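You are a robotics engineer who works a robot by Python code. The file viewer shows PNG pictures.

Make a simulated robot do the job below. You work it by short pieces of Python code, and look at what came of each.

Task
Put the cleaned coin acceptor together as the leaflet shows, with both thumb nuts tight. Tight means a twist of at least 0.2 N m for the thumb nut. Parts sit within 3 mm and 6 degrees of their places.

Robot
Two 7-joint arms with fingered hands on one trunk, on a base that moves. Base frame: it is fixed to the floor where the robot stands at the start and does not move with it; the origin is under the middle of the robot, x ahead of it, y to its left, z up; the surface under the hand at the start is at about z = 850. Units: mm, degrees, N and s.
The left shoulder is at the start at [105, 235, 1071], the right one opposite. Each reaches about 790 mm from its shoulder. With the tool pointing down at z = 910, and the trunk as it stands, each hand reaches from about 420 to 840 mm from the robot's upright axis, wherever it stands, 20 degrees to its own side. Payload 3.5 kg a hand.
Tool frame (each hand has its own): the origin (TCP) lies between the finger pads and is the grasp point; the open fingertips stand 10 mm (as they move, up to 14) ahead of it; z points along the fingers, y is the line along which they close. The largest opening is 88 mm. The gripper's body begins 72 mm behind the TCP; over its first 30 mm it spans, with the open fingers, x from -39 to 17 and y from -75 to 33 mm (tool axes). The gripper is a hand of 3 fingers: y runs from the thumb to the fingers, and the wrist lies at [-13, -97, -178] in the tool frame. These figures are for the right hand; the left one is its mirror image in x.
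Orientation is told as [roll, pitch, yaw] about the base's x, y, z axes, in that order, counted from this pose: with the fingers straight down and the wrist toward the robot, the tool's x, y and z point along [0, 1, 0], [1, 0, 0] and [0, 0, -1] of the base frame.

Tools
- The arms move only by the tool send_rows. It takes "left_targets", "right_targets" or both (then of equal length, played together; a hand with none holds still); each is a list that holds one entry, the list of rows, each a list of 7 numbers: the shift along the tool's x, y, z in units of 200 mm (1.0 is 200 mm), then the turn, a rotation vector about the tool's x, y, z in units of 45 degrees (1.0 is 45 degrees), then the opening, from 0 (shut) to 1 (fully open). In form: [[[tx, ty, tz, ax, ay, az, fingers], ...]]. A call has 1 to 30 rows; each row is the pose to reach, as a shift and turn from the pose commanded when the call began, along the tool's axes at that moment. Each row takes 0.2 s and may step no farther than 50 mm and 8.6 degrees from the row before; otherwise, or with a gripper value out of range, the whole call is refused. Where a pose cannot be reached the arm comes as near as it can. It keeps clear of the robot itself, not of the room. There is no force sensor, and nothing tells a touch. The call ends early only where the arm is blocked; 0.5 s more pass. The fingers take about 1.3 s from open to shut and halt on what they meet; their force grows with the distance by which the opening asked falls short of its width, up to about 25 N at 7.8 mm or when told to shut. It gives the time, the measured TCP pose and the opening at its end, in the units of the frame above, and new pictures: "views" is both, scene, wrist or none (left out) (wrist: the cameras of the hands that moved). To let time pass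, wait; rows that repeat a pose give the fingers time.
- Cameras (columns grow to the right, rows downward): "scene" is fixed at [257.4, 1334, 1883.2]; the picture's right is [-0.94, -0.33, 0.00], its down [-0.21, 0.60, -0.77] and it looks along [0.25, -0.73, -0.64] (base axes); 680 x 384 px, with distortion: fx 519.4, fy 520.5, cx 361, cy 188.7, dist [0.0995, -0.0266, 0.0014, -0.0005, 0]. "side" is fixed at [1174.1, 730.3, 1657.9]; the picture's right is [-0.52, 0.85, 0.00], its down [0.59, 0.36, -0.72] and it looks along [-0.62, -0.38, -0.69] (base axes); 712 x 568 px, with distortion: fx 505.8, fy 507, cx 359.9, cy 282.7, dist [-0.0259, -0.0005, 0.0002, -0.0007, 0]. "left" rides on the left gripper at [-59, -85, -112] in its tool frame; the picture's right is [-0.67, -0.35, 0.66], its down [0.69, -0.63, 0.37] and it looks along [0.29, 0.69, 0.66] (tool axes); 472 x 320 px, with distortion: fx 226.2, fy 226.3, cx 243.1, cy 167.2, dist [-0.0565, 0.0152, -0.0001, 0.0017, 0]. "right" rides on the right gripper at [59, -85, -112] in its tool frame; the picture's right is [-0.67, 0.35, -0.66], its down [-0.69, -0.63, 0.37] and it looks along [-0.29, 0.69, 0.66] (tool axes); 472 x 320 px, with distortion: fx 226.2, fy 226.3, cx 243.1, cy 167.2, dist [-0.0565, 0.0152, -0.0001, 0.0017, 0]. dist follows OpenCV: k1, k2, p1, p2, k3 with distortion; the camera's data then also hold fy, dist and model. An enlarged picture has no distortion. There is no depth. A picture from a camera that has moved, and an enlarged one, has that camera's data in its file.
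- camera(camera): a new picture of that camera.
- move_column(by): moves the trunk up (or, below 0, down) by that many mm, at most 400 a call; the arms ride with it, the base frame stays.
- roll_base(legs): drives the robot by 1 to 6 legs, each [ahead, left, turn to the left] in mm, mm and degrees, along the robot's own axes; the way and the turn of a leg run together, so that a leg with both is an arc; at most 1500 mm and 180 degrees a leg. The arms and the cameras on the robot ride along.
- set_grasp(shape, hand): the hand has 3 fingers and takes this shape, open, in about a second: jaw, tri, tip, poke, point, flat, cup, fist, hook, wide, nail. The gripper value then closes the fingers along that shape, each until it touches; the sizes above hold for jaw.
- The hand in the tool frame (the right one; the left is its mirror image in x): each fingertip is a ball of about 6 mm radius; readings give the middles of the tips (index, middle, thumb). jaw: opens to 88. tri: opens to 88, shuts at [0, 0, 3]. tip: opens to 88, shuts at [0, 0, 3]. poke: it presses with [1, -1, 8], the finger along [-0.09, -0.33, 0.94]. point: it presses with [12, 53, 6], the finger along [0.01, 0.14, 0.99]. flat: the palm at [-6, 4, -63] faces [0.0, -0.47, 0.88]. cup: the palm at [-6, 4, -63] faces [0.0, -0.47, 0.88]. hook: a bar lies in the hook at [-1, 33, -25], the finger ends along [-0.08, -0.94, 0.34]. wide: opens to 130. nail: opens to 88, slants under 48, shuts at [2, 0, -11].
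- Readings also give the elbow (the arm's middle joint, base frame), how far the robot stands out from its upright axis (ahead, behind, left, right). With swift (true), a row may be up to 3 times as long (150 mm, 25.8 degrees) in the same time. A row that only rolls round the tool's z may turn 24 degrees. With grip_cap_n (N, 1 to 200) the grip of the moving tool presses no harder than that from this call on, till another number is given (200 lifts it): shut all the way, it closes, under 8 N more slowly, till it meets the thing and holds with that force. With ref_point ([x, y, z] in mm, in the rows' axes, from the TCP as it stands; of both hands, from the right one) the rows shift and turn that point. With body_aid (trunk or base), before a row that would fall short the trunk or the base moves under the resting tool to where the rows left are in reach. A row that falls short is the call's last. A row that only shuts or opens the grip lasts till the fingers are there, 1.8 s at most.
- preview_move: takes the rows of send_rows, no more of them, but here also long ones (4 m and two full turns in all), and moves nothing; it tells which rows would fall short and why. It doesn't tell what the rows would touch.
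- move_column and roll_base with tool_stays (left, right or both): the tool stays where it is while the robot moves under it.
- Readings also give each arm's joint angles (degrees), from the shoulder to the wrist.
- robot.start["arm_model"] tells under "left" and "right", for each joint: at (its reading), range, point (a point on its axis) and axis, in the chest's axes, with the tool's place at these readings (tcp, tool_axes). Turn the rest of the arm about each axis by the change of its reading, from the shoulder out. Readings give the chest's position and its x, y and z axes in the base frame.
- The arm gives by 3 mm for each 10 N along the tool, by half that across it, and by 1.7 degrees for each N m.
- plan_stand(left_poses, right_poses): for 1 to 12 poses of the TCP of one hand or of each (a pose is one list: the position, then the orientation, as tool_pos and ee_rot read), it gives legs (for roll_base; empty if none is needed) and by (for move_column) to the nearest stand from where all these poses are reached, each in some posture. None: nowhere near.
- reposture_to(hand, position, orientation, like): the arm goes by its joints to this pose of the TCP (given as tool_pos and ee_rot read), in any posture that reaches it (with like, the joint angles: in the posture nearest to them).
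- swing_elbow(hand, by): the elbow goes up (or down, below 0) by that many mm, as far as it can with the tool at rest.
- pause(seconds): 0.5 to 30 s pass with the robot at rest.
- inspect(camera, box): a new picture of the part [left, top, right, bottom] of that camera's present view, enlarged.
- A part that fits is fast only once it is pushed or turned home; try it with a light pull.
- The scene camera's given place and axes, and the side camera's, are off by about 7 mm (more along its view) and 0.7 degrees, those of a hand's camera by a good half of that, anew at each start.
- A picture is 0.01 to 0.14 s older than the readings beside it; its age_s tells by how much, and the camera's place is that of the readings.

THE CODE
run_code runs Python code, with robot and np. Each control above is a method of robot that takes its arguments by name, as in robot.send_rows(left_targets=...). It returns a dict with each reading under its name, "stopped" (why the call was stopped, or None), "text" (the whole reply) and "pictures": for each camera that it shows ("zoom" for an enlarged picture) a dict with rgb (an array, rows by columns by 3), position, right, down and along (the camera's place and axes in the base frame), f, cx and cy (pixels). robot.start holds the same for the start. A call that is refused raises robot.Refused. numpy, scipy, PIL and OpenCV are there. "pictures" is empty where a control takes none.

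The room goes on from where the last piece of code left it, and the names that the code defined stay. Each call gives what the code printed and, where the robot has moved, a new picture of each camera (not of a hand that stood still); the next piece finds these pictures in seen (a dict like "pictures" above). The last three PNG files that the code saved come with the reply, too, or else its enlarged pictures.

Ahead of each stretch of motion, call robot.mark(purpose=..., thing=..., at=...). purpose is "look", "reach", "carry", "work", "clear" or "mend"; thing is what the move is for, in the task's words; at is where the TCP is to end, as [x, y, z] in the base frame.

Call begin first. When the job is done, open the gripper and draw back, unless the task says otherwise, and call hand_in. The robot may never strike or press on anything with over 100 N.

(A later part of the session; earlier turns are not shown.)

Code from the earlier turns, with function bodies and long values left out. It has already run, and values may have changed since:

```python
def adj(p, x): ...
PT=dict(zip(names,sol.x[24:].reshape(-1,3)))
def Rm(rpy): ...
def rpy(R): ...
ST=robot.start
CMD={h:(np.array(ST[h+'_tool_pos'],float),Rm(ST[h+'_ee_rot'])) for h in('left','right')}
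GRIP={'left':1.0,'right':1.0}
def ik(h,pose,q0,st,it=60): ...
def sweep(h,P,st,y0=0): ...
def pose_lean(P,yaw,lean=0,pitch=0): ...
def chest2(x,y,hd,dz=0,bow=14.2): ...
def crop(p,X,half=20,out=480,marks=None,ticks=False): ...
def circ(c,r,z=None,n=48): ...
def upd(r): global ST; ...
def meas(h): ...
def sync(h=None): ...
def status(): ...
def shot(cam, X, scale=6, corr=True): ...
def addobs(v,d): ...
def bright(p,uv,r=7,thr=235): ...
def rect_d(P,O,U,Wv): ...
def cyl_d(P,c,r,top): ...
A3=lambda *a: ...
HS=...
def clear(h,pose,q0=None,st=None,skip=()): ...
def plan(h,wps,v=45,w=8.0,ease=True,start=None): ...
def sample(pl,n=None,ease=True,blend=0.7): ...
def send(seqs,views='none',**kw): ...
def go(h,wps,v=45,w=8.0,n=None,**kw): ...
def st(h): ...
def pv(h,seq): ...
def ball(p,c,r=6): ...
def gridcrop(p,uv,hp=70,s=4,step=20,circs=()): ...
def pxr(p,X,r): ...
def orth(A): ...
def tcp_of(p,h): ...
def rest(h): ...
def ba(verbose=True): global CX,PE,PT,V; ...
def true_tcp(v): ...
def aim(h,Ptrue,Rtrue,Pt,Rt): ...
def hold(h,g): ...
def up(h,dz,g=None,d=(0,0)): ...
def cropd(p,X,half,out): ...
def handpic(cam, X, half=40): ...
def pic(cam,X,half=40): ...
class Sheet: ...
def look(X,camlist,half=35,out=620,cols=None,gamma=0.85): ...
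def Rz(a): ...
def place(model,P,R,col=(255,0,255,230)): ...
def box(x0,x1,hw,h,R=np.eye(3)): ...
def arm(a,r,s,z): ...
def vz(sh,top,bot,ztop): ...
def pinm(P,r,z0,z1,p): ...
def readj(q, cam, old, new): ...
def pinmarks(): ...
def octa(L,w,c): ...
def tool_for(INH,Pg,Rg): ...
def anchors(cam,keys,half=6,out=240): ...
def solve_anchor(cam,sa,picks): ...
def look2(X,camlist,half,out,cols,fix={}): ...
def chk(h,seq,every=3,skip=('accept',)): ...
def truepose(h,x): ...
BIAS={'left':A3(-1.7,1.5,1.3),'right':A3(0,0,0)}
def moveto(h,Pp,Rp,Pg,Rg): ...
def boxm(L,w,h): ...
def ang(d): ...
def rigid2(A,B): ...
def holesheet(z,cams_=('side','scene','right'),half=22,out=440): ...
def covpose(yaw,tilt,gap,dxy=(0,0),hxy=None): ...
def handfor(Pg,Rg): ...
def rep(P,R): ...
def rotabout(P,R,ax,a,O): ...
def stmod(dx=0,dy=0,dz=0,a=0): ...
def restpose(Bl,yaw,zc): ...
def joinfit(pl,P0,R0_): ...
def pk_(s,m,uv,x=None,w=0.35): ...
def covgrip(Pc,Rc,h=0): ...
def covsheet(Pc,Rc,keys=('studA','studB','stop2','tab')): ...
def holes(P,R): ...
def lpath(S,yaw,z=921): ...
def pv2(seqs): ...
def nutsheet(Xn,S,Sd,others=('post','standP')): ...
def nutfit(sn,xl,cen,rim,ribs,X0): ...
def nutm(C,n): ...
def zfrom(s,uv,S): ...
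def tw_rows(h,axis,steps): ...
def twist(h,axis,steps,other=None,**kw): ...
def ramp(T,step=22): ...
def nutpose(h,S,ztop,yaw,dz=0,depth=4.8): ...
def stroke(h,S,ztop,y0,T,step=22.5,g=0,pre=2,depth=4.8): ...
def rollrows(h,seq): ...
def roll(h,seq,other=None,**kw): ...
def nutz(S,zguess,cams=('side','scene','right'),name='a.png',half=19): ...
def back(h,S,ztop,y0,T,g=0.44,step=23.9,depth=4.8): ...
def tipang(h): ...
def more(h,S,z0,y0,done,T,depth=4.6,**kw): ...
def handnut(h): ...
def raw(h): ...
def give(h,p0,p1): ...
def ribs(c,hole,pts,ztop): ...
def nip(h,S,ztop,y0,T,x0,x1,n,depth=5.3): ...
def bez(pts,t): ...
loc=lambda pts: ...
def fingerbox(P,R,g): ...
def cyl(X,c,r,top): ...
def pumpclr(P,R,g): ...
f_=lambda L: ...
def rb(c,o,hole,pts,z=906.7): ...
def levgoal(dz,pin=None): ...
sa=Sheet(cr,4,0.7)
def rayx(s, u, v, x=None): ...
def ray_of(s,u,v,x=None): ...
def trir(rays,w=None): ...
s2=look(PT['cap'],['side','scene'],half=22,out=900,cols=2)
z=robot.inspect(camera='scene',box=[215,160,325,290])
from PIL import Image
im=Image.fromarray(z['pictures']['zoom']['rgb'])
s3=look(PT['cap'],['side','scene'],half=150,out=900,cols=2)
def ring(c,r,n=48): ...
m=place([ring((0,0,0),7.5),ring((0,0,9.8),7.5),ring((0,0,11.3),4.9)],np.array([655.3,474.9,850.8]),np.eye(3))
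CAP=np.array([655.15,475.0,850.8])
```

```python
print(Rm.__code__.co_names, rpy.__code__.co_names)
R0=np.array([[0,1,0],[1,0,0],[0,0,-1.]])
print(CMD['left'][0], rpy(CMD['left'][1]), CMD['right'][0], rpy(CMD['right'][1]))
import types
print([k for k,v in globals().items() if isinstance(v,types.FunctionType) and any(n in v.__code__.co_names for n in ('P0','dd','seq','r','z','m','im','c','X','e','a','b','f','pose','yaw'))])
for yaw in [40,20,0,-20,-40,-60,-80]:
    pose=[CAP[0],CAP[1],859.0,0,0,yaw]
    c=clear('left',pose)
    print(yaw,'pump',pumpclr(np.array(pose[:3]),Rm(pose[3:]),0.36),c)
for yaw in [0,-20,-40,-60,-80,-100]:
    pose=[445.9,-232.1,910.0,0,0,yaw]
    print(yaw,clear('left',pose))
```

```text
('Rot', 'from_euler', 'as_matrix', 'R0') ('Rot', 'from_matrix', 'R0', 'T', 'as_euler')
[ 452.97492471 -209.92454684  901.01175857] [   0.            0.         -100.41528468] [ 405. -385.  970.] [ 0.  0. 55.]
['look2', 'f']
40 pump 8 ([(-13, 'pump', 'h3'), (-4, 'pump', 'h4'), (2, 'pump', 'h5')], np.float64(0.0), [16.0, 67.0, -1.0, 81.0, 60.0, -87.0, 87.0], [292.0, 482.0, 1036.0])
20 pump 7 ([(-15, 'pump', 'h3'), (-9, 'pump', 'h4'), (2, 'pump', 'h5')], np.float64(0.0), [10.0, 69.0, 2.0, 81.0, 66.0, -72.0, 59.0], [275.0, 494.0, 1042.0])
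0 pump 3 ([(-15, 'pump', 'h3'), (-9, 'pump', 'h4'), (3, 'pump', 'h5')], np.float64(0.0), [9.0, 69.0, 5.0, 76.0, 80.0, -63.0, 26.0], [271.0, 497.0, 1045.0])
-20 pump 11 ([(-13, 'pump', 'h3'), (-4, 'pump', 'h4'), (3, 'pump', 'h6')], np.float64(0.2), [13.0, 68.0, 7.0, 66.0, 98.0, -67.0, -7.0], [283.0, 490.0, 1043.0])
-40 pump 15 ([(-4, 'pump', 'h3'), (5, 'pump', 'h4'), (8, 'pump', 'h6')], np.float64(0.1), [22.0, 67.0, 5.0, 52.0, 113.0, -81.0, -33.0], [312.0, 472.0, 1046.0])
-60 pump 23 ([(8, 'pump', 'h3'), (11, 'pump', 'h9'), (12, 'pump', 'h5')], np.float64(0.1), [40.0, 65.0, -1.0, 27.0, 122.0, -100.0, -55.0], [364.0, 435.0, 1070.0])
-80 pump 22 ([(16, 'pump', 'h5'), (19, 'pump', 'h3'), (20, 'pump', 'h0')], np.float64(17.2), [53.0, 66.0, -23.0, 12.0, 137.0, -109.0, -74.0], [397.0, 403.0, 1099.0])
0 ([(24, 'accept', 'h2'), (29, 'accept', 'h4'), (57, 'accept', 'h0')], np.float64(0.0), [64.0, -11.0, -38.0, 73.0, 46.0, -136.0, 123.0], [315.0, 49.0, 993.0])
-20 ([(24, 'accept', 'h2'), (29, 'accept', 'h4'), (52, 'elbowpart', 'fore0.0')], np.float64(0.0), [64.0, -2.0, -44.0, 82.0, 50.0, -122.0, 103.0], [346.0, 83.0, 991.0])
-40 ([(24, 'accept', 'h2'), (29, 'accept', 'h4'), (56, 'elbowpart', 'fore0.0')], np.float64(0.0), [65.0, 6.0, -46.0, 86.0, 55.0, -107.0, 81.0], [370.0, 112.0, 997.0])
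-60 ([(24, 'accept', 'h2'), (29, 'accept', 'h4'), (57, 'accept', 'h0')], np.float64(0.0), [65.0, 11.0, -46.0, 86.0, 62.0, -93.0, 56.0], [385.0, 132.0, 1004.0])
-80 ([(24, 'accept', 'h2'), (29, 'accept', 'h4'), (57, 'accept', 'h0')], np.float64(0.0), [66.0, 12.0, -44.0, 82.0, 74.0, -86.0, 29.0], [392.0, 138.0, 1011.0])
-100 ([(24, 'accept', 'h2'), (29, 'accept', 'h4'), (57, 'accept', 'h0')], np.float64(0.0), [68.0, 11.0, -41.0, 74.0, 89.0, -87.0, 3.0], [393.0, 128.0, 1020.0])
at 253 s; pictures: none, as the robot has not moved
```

```python
Pc,Rc=CMD['left']; Pc=Pc.copy()
B=BIAS['left']
tgt=np.array([CAP[0],CAP[1],879.0])-B
wps=[([Pc[0],Pc[1],935,0,0,-100.4],0.78),([485,-110,978,0,0,-92],0.62),([570,250,990,0,0,-68],0.45),([640,452,975,0,0,-55],0.38),([tgt[0],tgt[1],935,0,0,-55],0.36),([*tgt,0,0,-55],0.36)]
g_old=GRIP['left']; GRIP['left']=0.78
pl=plan('left',wps,v=42,w=8)
sq=sample(pl)
GRIP['left']=g_old
sq=[(Pc,Rc,0.78)]+list(sq)
print(len(sq))
for P_,R_,g_ in sq: print(P_.round(1),np.round(rpy(R_),1),round(g_,2),pumpclr(P_,R_,g_))
chk('left',sq)
print(pv2({'left':sq[:30]}))
```

```text
23
[ 453.  -209.9  901. ] [   0.     0.  -100.4] 0.78 559
[ 453.2 -209.1  920.8] [   0.     0.  -100.4] 0.78 558
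[ 460.7 -185.8  945.1] [  0.    0.  -98.4] 0.74 537
[ 472.1 -150.1  960.7] [  0.    0.  -95.4] 0.68 505
[ 483.3 -113.6  974.1] [  0.    0.  -92.4] 0.63 472
[493.3 -75.  979.2] [  0.    0.  -89.7] 0.6 434
[502.6 -35.4 980.5] [  0.   0. -87.] 0.58 395
[512.    4.3 981.8] [  0.    0.  -84.4] 0.57 356
[521.3  43.9 983.1] [  0.    0.  -81.7] 0.55 317
[530.7  83.6 984.5] [  0.    0.  -79.1] 0.53 278
[540.1 123.2 985.8] [  0.    0.  -76.5] 0.51 240
[549.4 162.8 987.1] [  0.    0.  -73.8] 0.49 202
[558.8 202.5 988.4] [  0.    0.  -71.2] 0.47 165
[568.6 242.  989.3] [  0.    0.  -68.5] 0.45 130
[580.7 280.8 987.7] [  0.   0. -66.] 0.44 98
[594.  319.2 984.9] [  0.    0.  -63.5] 0.43 71
[607.3 357.6 982. ] [  0.    0.  -61.1] 0.41 53
[620.6 396.  979.2] [  0.    0.  -58.6] 0.4 45
[633.9 433.6 975.1] [  0.    0.  -56.1] 0.39 41
[647.3 461.1 956. ] [  0.   0. -55.] 0.37 24
[655.4 472.1 919.9] [  0.   0. -55.] 0.36 22
[656.2 473.2 891.7] [  0.   0. -55.] 0.36 23
[656.2 473.2 879.5] [  0.   0. -55.] 0.36 23
worst (13, 'pump', 'h4', [656.0, 473.0, 892.0]) end q [34.0, 65.0, 8.0, 39.0, 117.0, -99.0, -44.0] elb [346.0, 449.0, 1060.0]
23 23 every row is in reach
True
at 253 s; pictures: scene, side
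```

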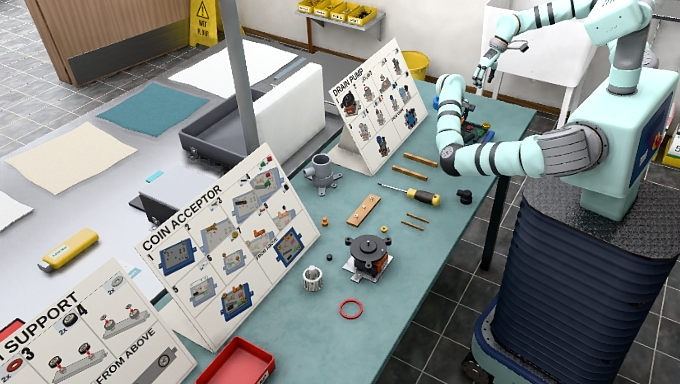

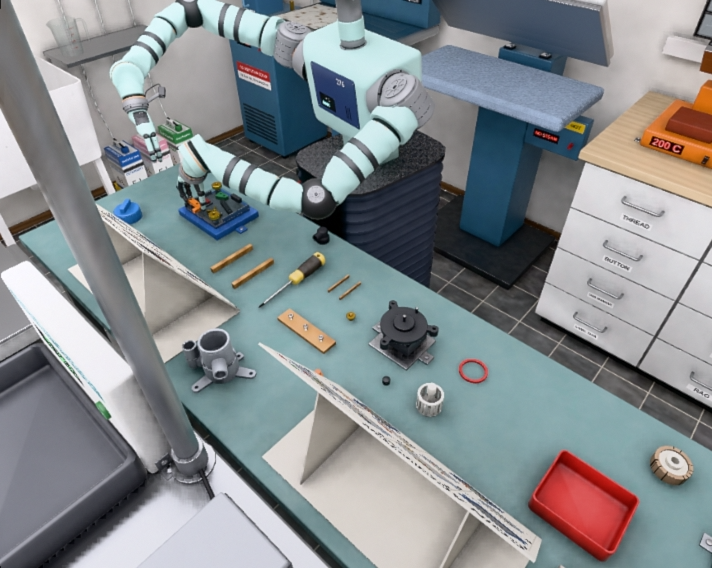

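```python
robot.mark(purpose='clear',thing='lever',at=[451.7,-208.5,932.0])
r=send({'left':[(Pc,Rc,0.78),(Pc+np.array([0,0,9.]),Rc,0.78),(Pc+np.array([0,0,30.]),Rc,0.78)]})
print(r['stopped'])
wps=[([480,-130,972,0,0,-93],0.64),([570,250,990,0,0,-68],0.45),([640,452,977,0,0,-55],0.38),([tgt[0],tgt[1],938,0,0,-55],0.36),([*tgt,0,0,-55],0.36)]
sq=sample(plan('left',wps,v=42,w=8))
print(len(sq),min(pumpclr(P_,R_,g_) for P_,R_,g_ in sq)); chk('left',sq)
if r['stopped'] is None and pv2({'left':sq}):
    robot.mark(purpose='reach',thing='cap',at=[655.2,475.0,860.0])
    r=send({'left':sq})
status()
s1=look(np.array([655.15,475,866.]),['side','scene','left'],half=36,out=620,cols=3)
s1.save('s1.png')
s2=look(np.array([448.6,-214,901.]),['side','scene','right'],half=42,out=620,cols=3)
s2.save('s2.png')
```

```text
None
21 22
worst (13, 'pump', 'h4', [656.0, 473.0, 892.0]) end q [33.0, 66.0, 7.0, 39.0, 118.0, -99.0, -44.0] elb [346.0, 450.0, 1061.0]
21 21 every row is in reach
t 259.8 stopped None base [4.1, 46.9, -19.9] chest [16.9, 39.9, 1155.0]
left [655.8, 474.8, 881.3] [-0.1, -0.1, -55.2] gap 31.2 tri tips [[-6.6, 21.2, 3.9], [6.5, 21.7, 3.0], [-0.2, -21.4, 2.6]] q [31.5, 65.9, 9.2, 42.4, 117.7, -99.8, -42.2] elb [340.7, 455.2, 1060.2]
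right [405.8, -381.5, 972.1] [0.0, -0.3, 55.2] gap 40.0 tri tips [[7.9, 26.1, 2.7], [-7.2, 25.2, 3.6], [0.3, -26.8, 2.1]] q [103.0, 77.0, -108.1, 90.4, -49.0, 55.6, 96.7] elb [88.7, -476.3, 1244.8]
at 260 s; pictures: scene, left, side, s1.png, s2.png
```

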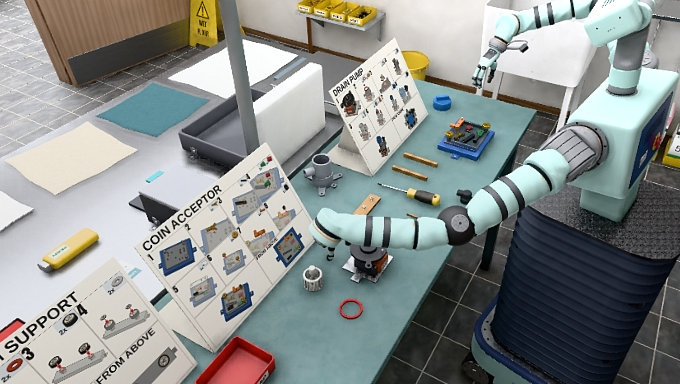

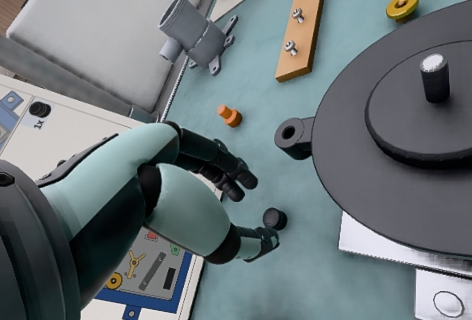

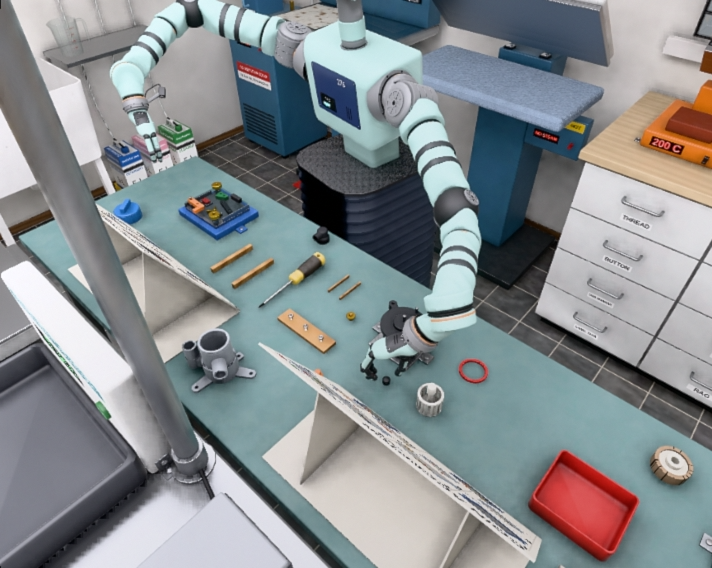

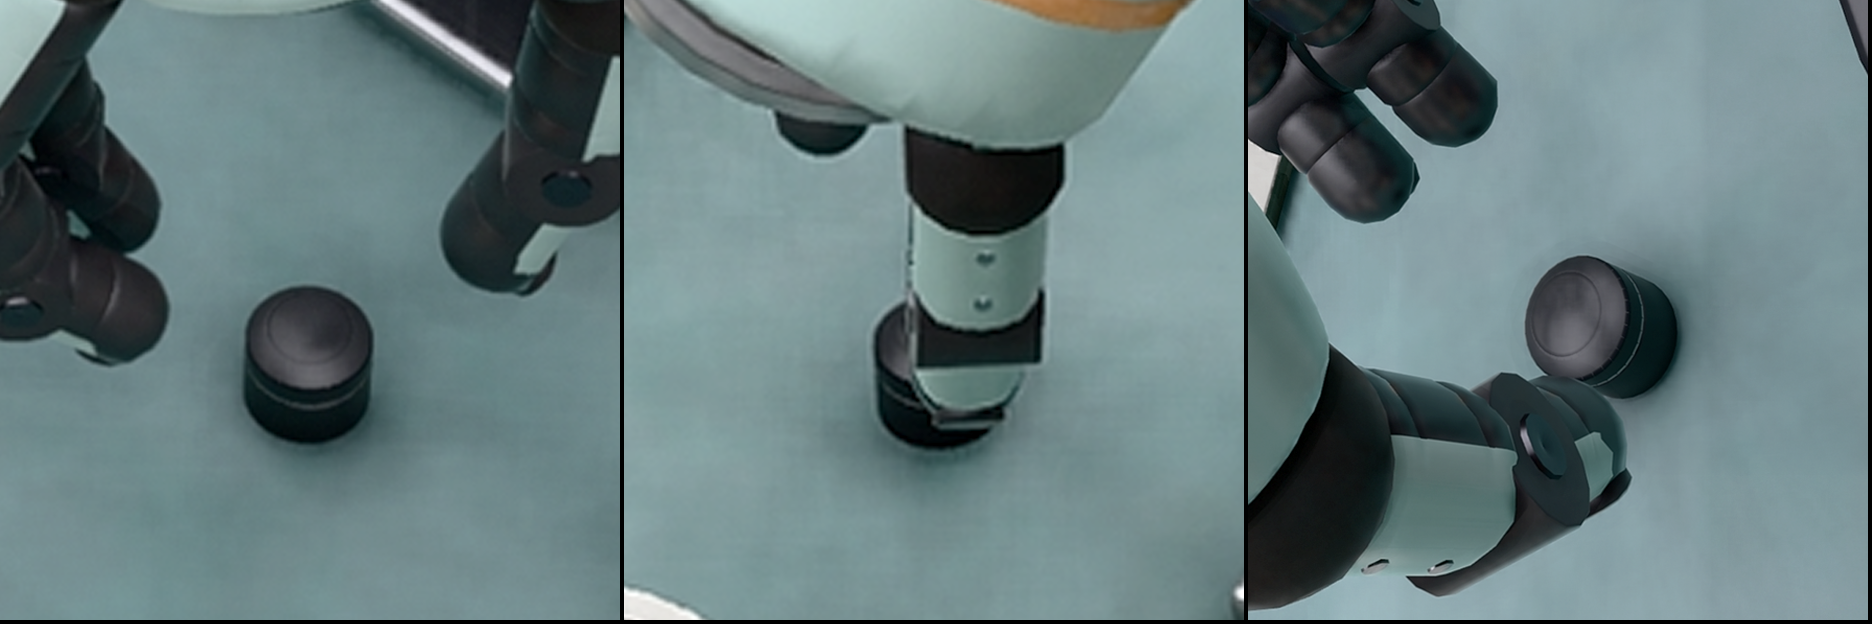

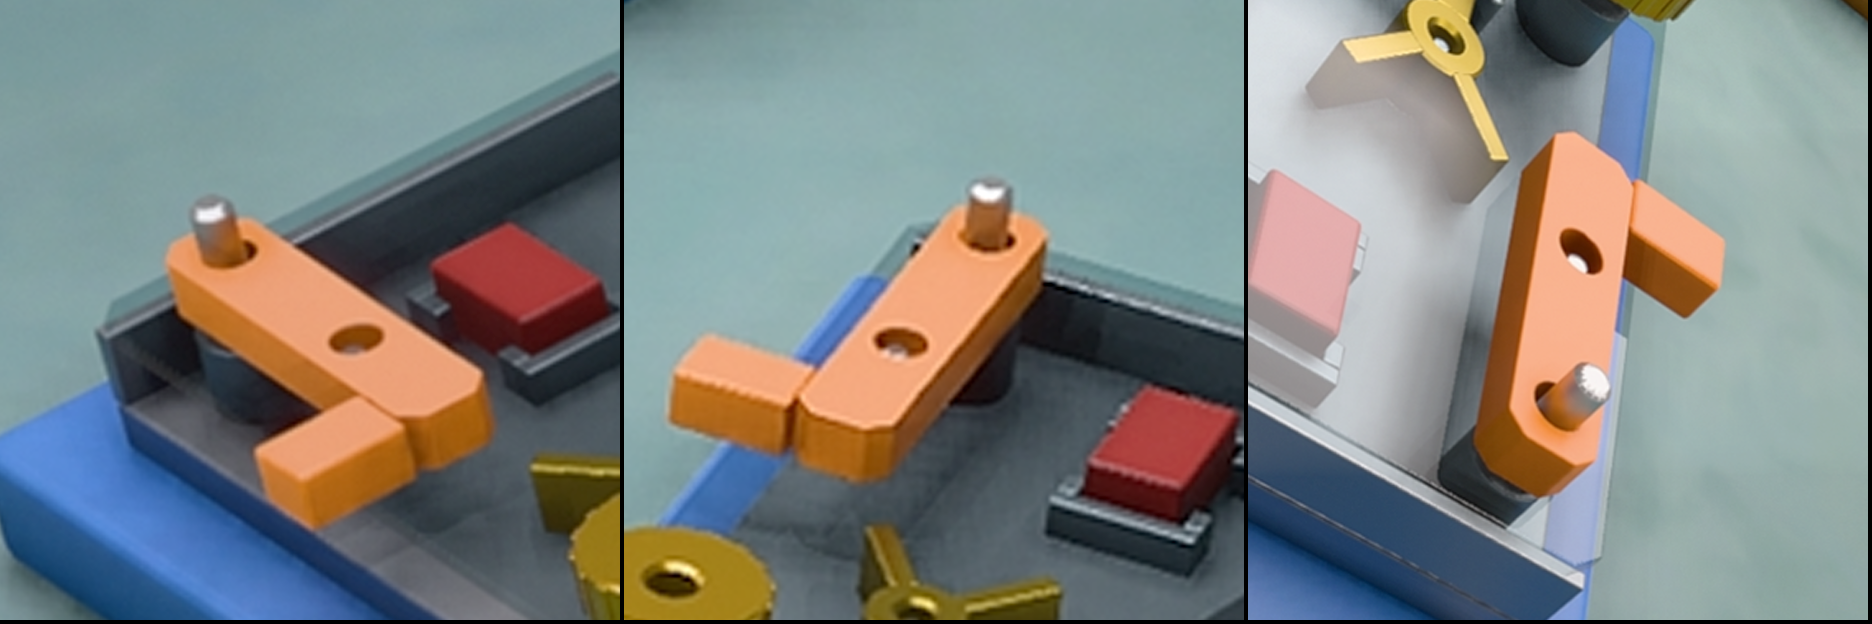

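```python
PT['capr']=np.array([655.13,474.96,862.14])
sb=anchors('left',['capr','ear2','shaft','plug','brass','scr3'],half=11,out=400)
sb.save('sb.png')
print(sb.cols)
```

```text
Traceback (most recent call last):
  File "code161", line 3, in <module>
    sb.save('sb.png')
    ^^^^^^^
AttributeError: 'list' object has no attribute 'save'
at 260 s; pictures: 1570_zoom.png, 1571_zoom.png, 1572_zoom.png
```

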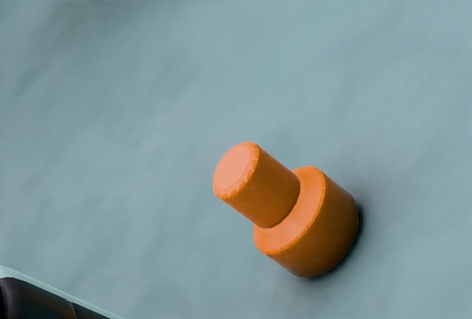

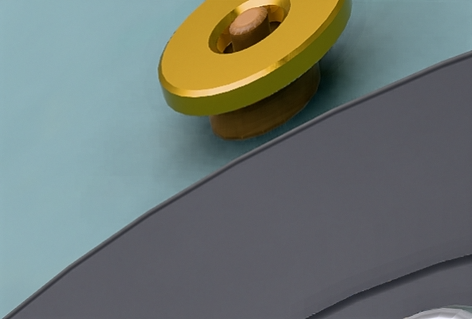

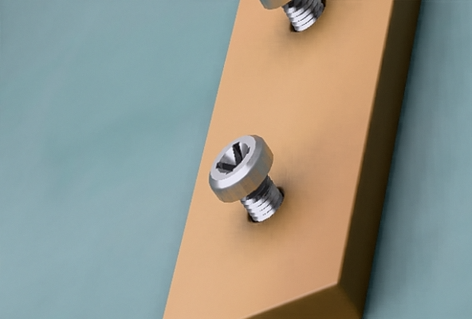

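```python
Sheet=type(sa); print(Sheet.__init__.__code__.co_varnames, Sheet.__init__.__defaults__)
sb=Sheet(sb,cols=3)
sb.save('sb.png')
```

```text
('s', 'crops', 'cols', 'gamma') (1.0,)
at 260 s; pictures: sb.png
```

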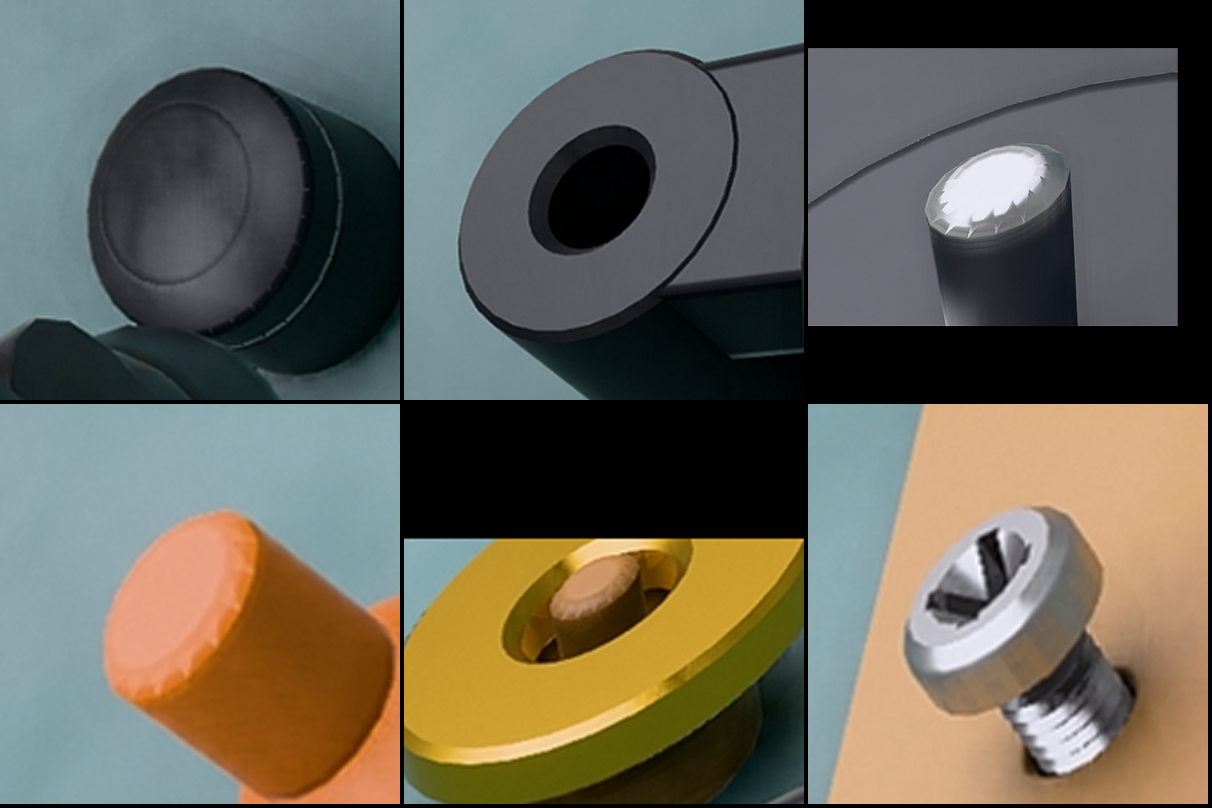

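```python
xl=solve_anchor('left',sb,{'capr':(176,193),'ear2':(593,189),'shaft':(994,184),'plug':(172,596),'brass':(596,584),'scr3':(976,577)})
Pt,Rt=truepose('left',xl)
print(Pt,rpy(Rt),'true-cmd',Pt-CMD['left'][0])
tips=np.array([[-6.6,21.2,3.9],[6.5,21.7,3.0],[-0.2,-21.4,2.6]])
T=[Pt+Rt@t for t in tips]; print(np.round(T,1))
s1=look(np.array([655.15,475,870.]),['side','scene'],half=38,out=900,cols=2)
def ballm(X,r,campos):
    d=X-np.array(campos); d/=np.linalg.norm(d); a=np.cross(d,[0,0,1]);a/=np.linalg.norm(a);b=np.cross(d,a)
    t=np.linspace(0,2*np.pi,40); return X+r*(np.outer(np.cos(t),a)+np.outer(np.sin(t),b))
s1.save('s1.png',place([ballm(t,6,s1.c[0]['position']) for t in T],np.zeros(3),np.eye(3)))
```

```text
left anchor [1.17 0.32 0.8 ] [-0.06  0.06  0.06] res [0.11, 0.03, -0.54, 0.01, 0.19, 0.07, -0.02, -0.35, -0.41, -0.13, 0.44, 0.4]
[656.53343095 473.77693693 880.96238869] [-1.85472846e-01 -4.37581310e-02 -5.52990517e+01] true-cmd [0.32538077 0.59986818 1.45063012]
[[663.2 452.6 877.1]
 [674.2 459.6 878. ]
 [644.2 491.3 878.3]]
at 260 s; pictures: s1.png
```

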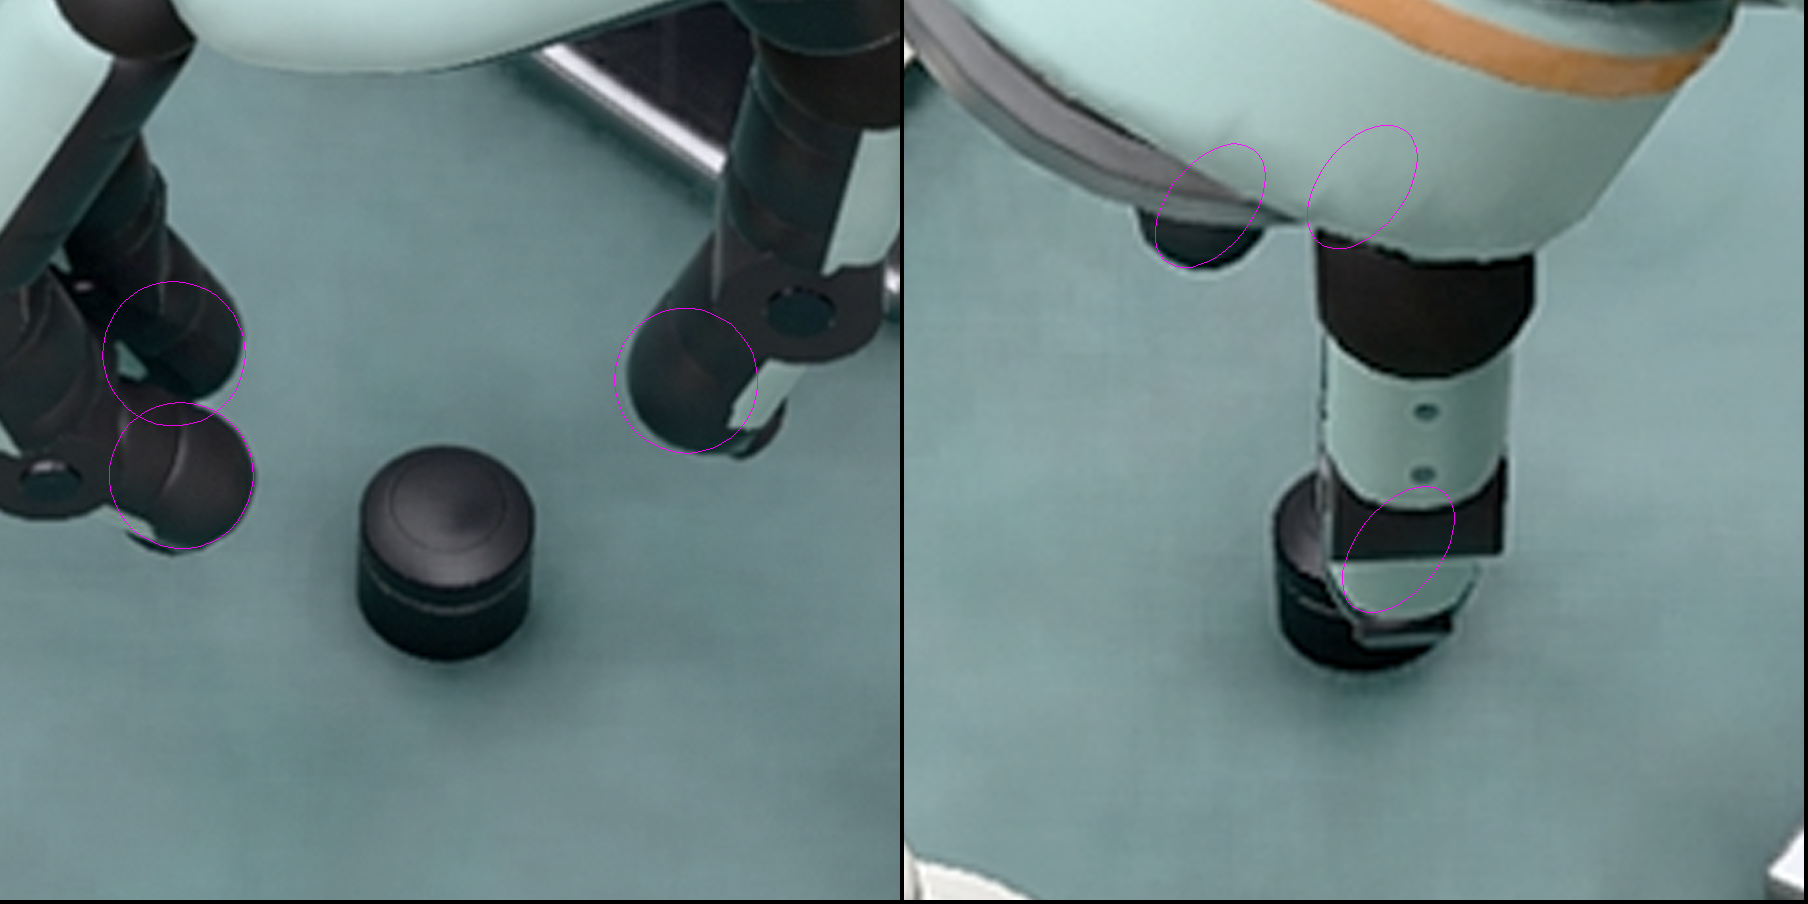

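```python
Pc,Rc=CMD['left']; Pc=Pc.copy()
d_=np.array([-1.75,1.8,0])
robot.mark(purpose='reach',thing='cap',at=[654.7,475.7,859.8])
sq=[(Pc+d_*k+np.array([0,0,-z_]),Rc,g_) for k,z_,g_ in [(0.6,5,0.34),(1,12,0.31),(1,18,0.29),(1,21.2,0.28)]]
sq.append((sq[-1][0],Rc,0.0))
r=send({'left':sq},grip_cap_n=7.9)
status()
s1=look(np.array([655.15,475,860.]),['side','scene','left'],half=30,out=620,cols=3)
s1.save('s1.png')
```

```text
t 262.3 stopped None base [4.1, 46.9, -19.9] chest [17.0, 40.0, 1155.0]
left [653.8, 476.1, 860.1] [-0.1, -0.1, -55.2] gap 9.6 tri tips [[-8.2, 8.2, 3.1], [6.8, 8.5, 2.5], [-0.4, -12.0, 2.1]] q [31.0, 64.2, 9.4, 40.3, 116.3, -97.9, -45.6] elb [341.9, 452.3, 1048.3]
right [406.0, -381.4, 972.0] [0.0, -0.3, 55.2] gap 40.0 tri tips [[7.9, 26.1, 2.7], [-7.2, 25.2, 3.6], [0.3, -26.8, 2.1]] q [103.0, 77.0, -108.1, 90.4, -49.0, 55.6, 96.7] elb [88.7, -476.3, 1244.8]
at 262 s; pictures: scene, left, side, s1.png
```

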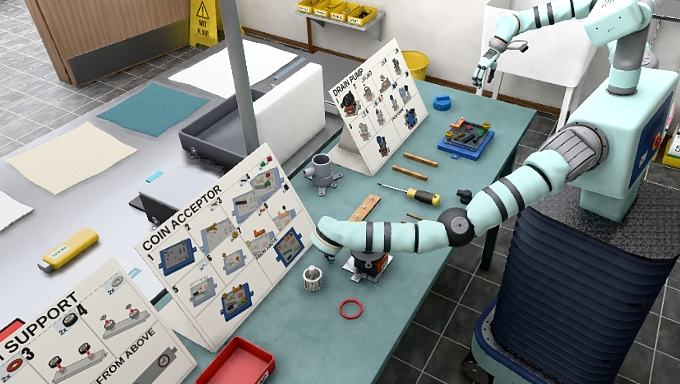

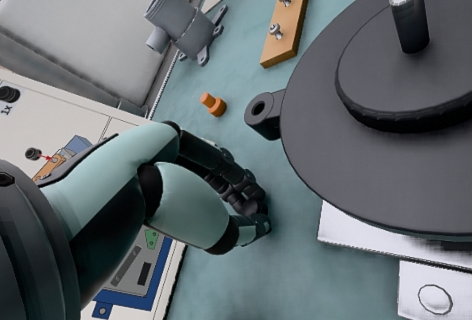

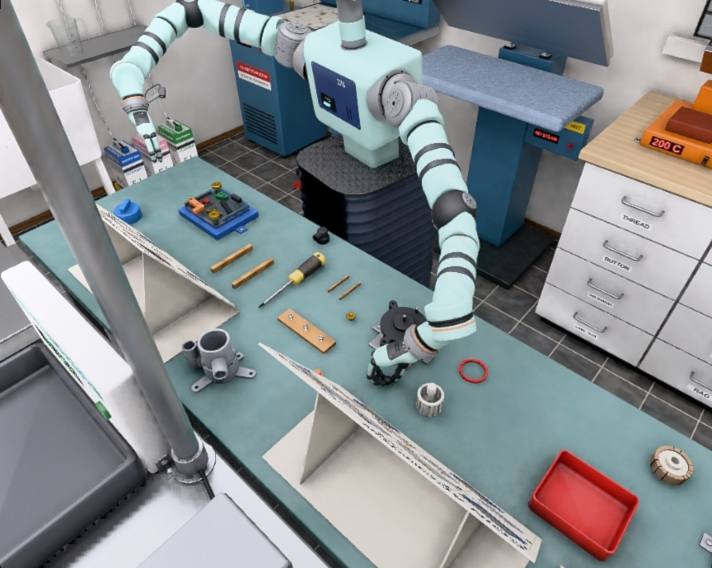

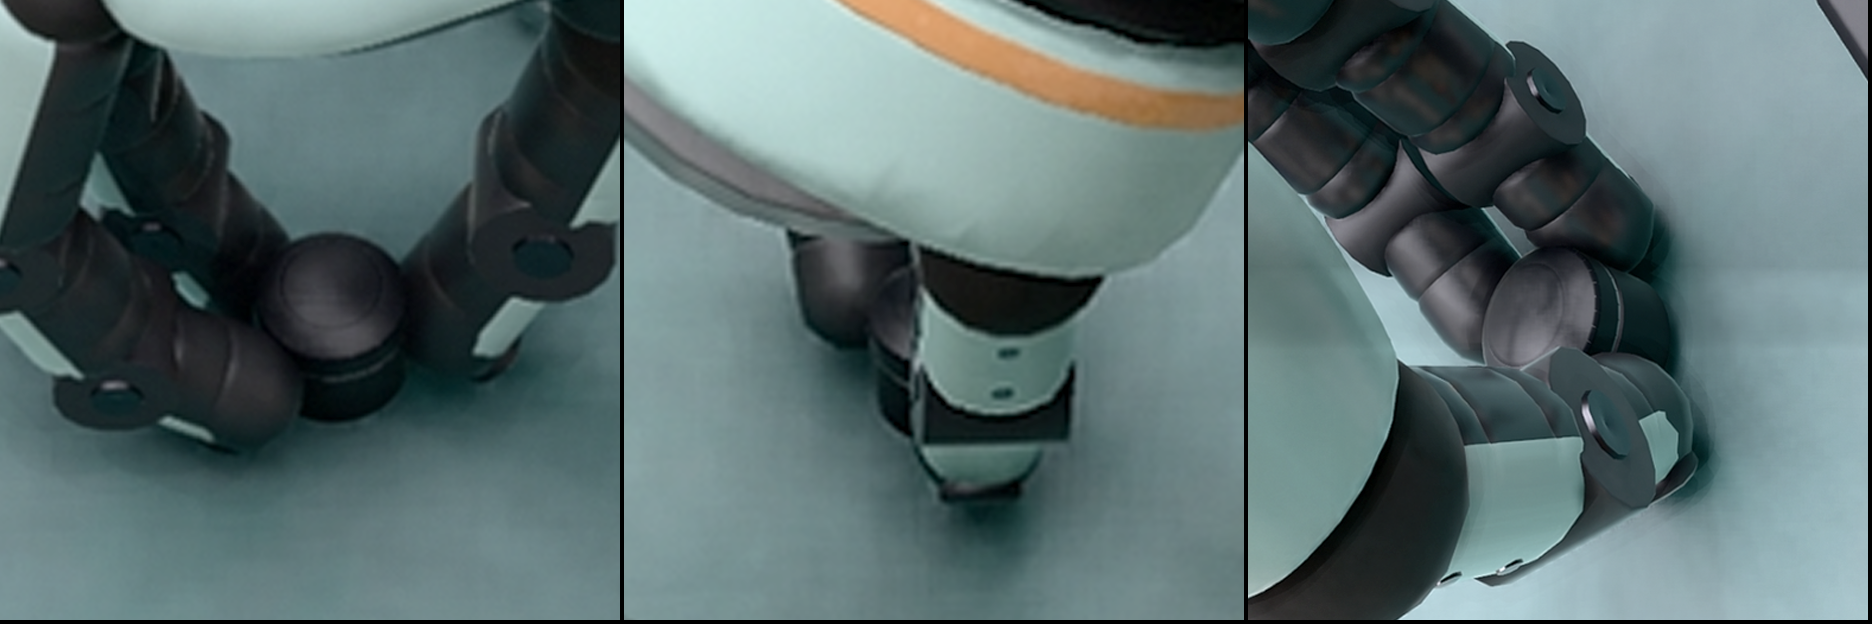

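```python
Pc,Rc=CMD['left']; Pc=Pc.copy()
robot.mark(purpose='carry',thing='cap',at=[445.9,-232.1,911.0])
r=send({'left':[(Pc+np.array([0,0,z_]),Rc,0.0) for z_ in (4,12,24,40)]})
status()
Pm=np.array(ST['left_tool_pos']) if 'left_tool_pos' in ST else meas('left')[0]
s1=look(Pm+np.array([0,0,-2.]),['side','scene','left'],half=17,out=620,cols=3,gamma=0.6)
s1.save('s1.png')
```

```text
t 263.7 stopped None base [4.1, 46.9, -19.9] chest [17.0, 40.0, 1155.0]
left [652.9, 476.1, 899.1] [-0.1, -0.1, -55.2] gap 10.0 tri tips [[-8.2, 8.2, 3.1], [7.6, 9.0, 3.3], [-0.4, -12.0, 2.1]] q [30.7, 67.4, 9.9, 44.7, 119.3, -101.6, -39.4] elb [337.7, 462.0, 1061.4]
right [406.0, -381.5, 972.0] [0.0, -0.3, 55.2] gap 40.0 tri tips [[7.9, 26.1, 2.7], [-7.2, 25.2, 3.6], [0.3, -26.8, 2.1]] q [103.0, 77.0, -108.1, 90.3, -49.0, 55.6, 96.6] elb [88.7, -476.3, 1244.8]
at 264 s; pictures: scene, left, side, s1.png
```

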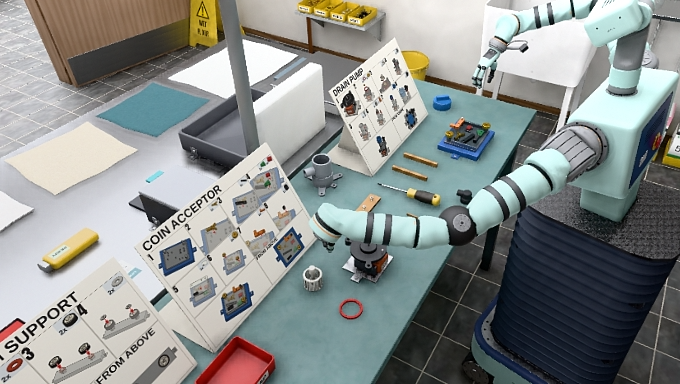

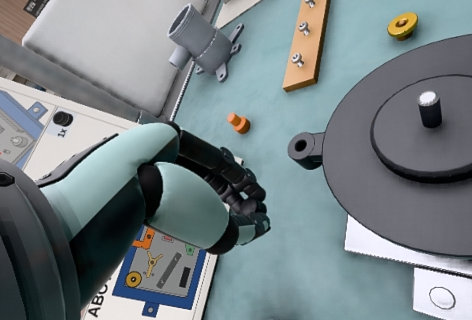

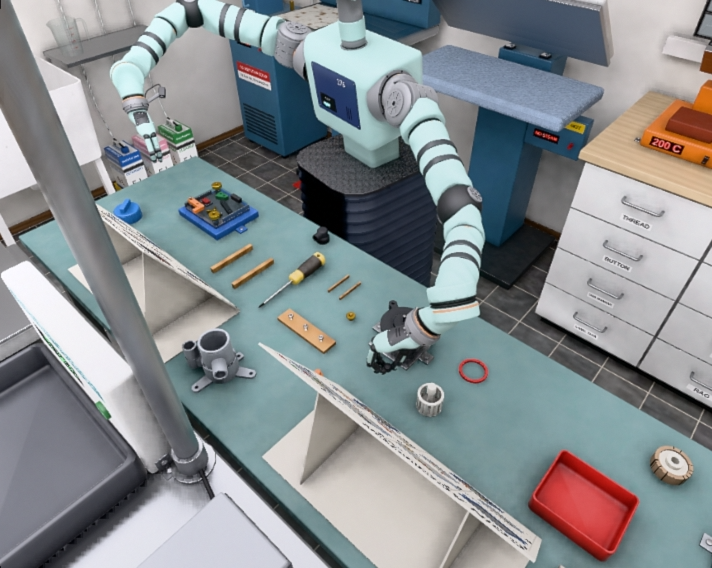

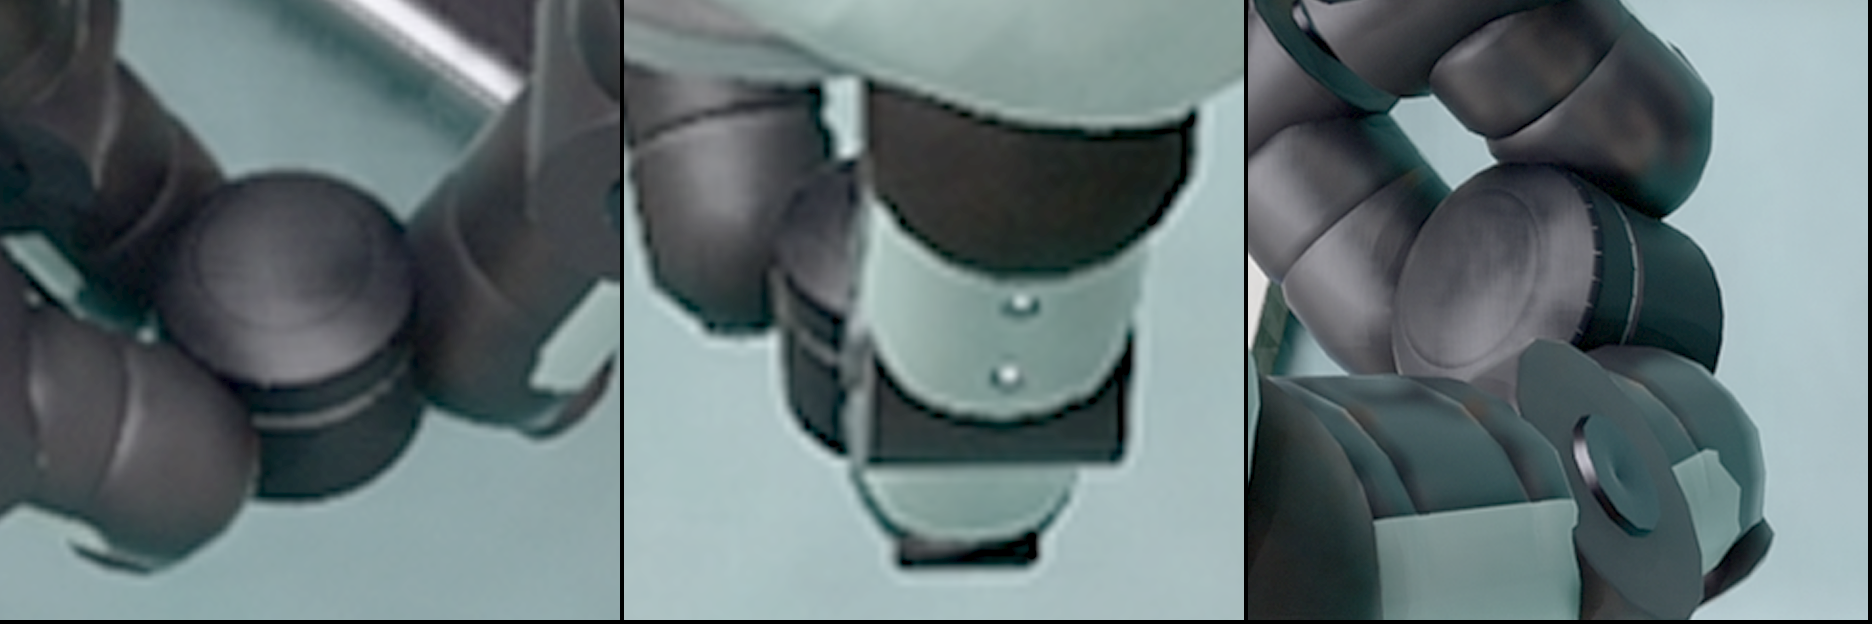

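```python
s1=look(Pm+np.array([0,0,-2.]),['side','left'],half=13,out=930,cols=2,gamma=0.55)
s1.save('s1.png')
sc=Sheet([sb.c[0]],cols=1,gamma=0.55)
CAPM=[ring((0,0,0),7.3),ring((0,0,7.4),7.3),ring((0,0,10.0),7.3),ring((0,0,11.4),4.85)]
sc.c=[adj(sb.c[0],xl)]
sc.save('sc.png',place(CAPM,CAP,np.eye(3)))
```

```text
at 264 s; pictures: s1.png, sc.png
```

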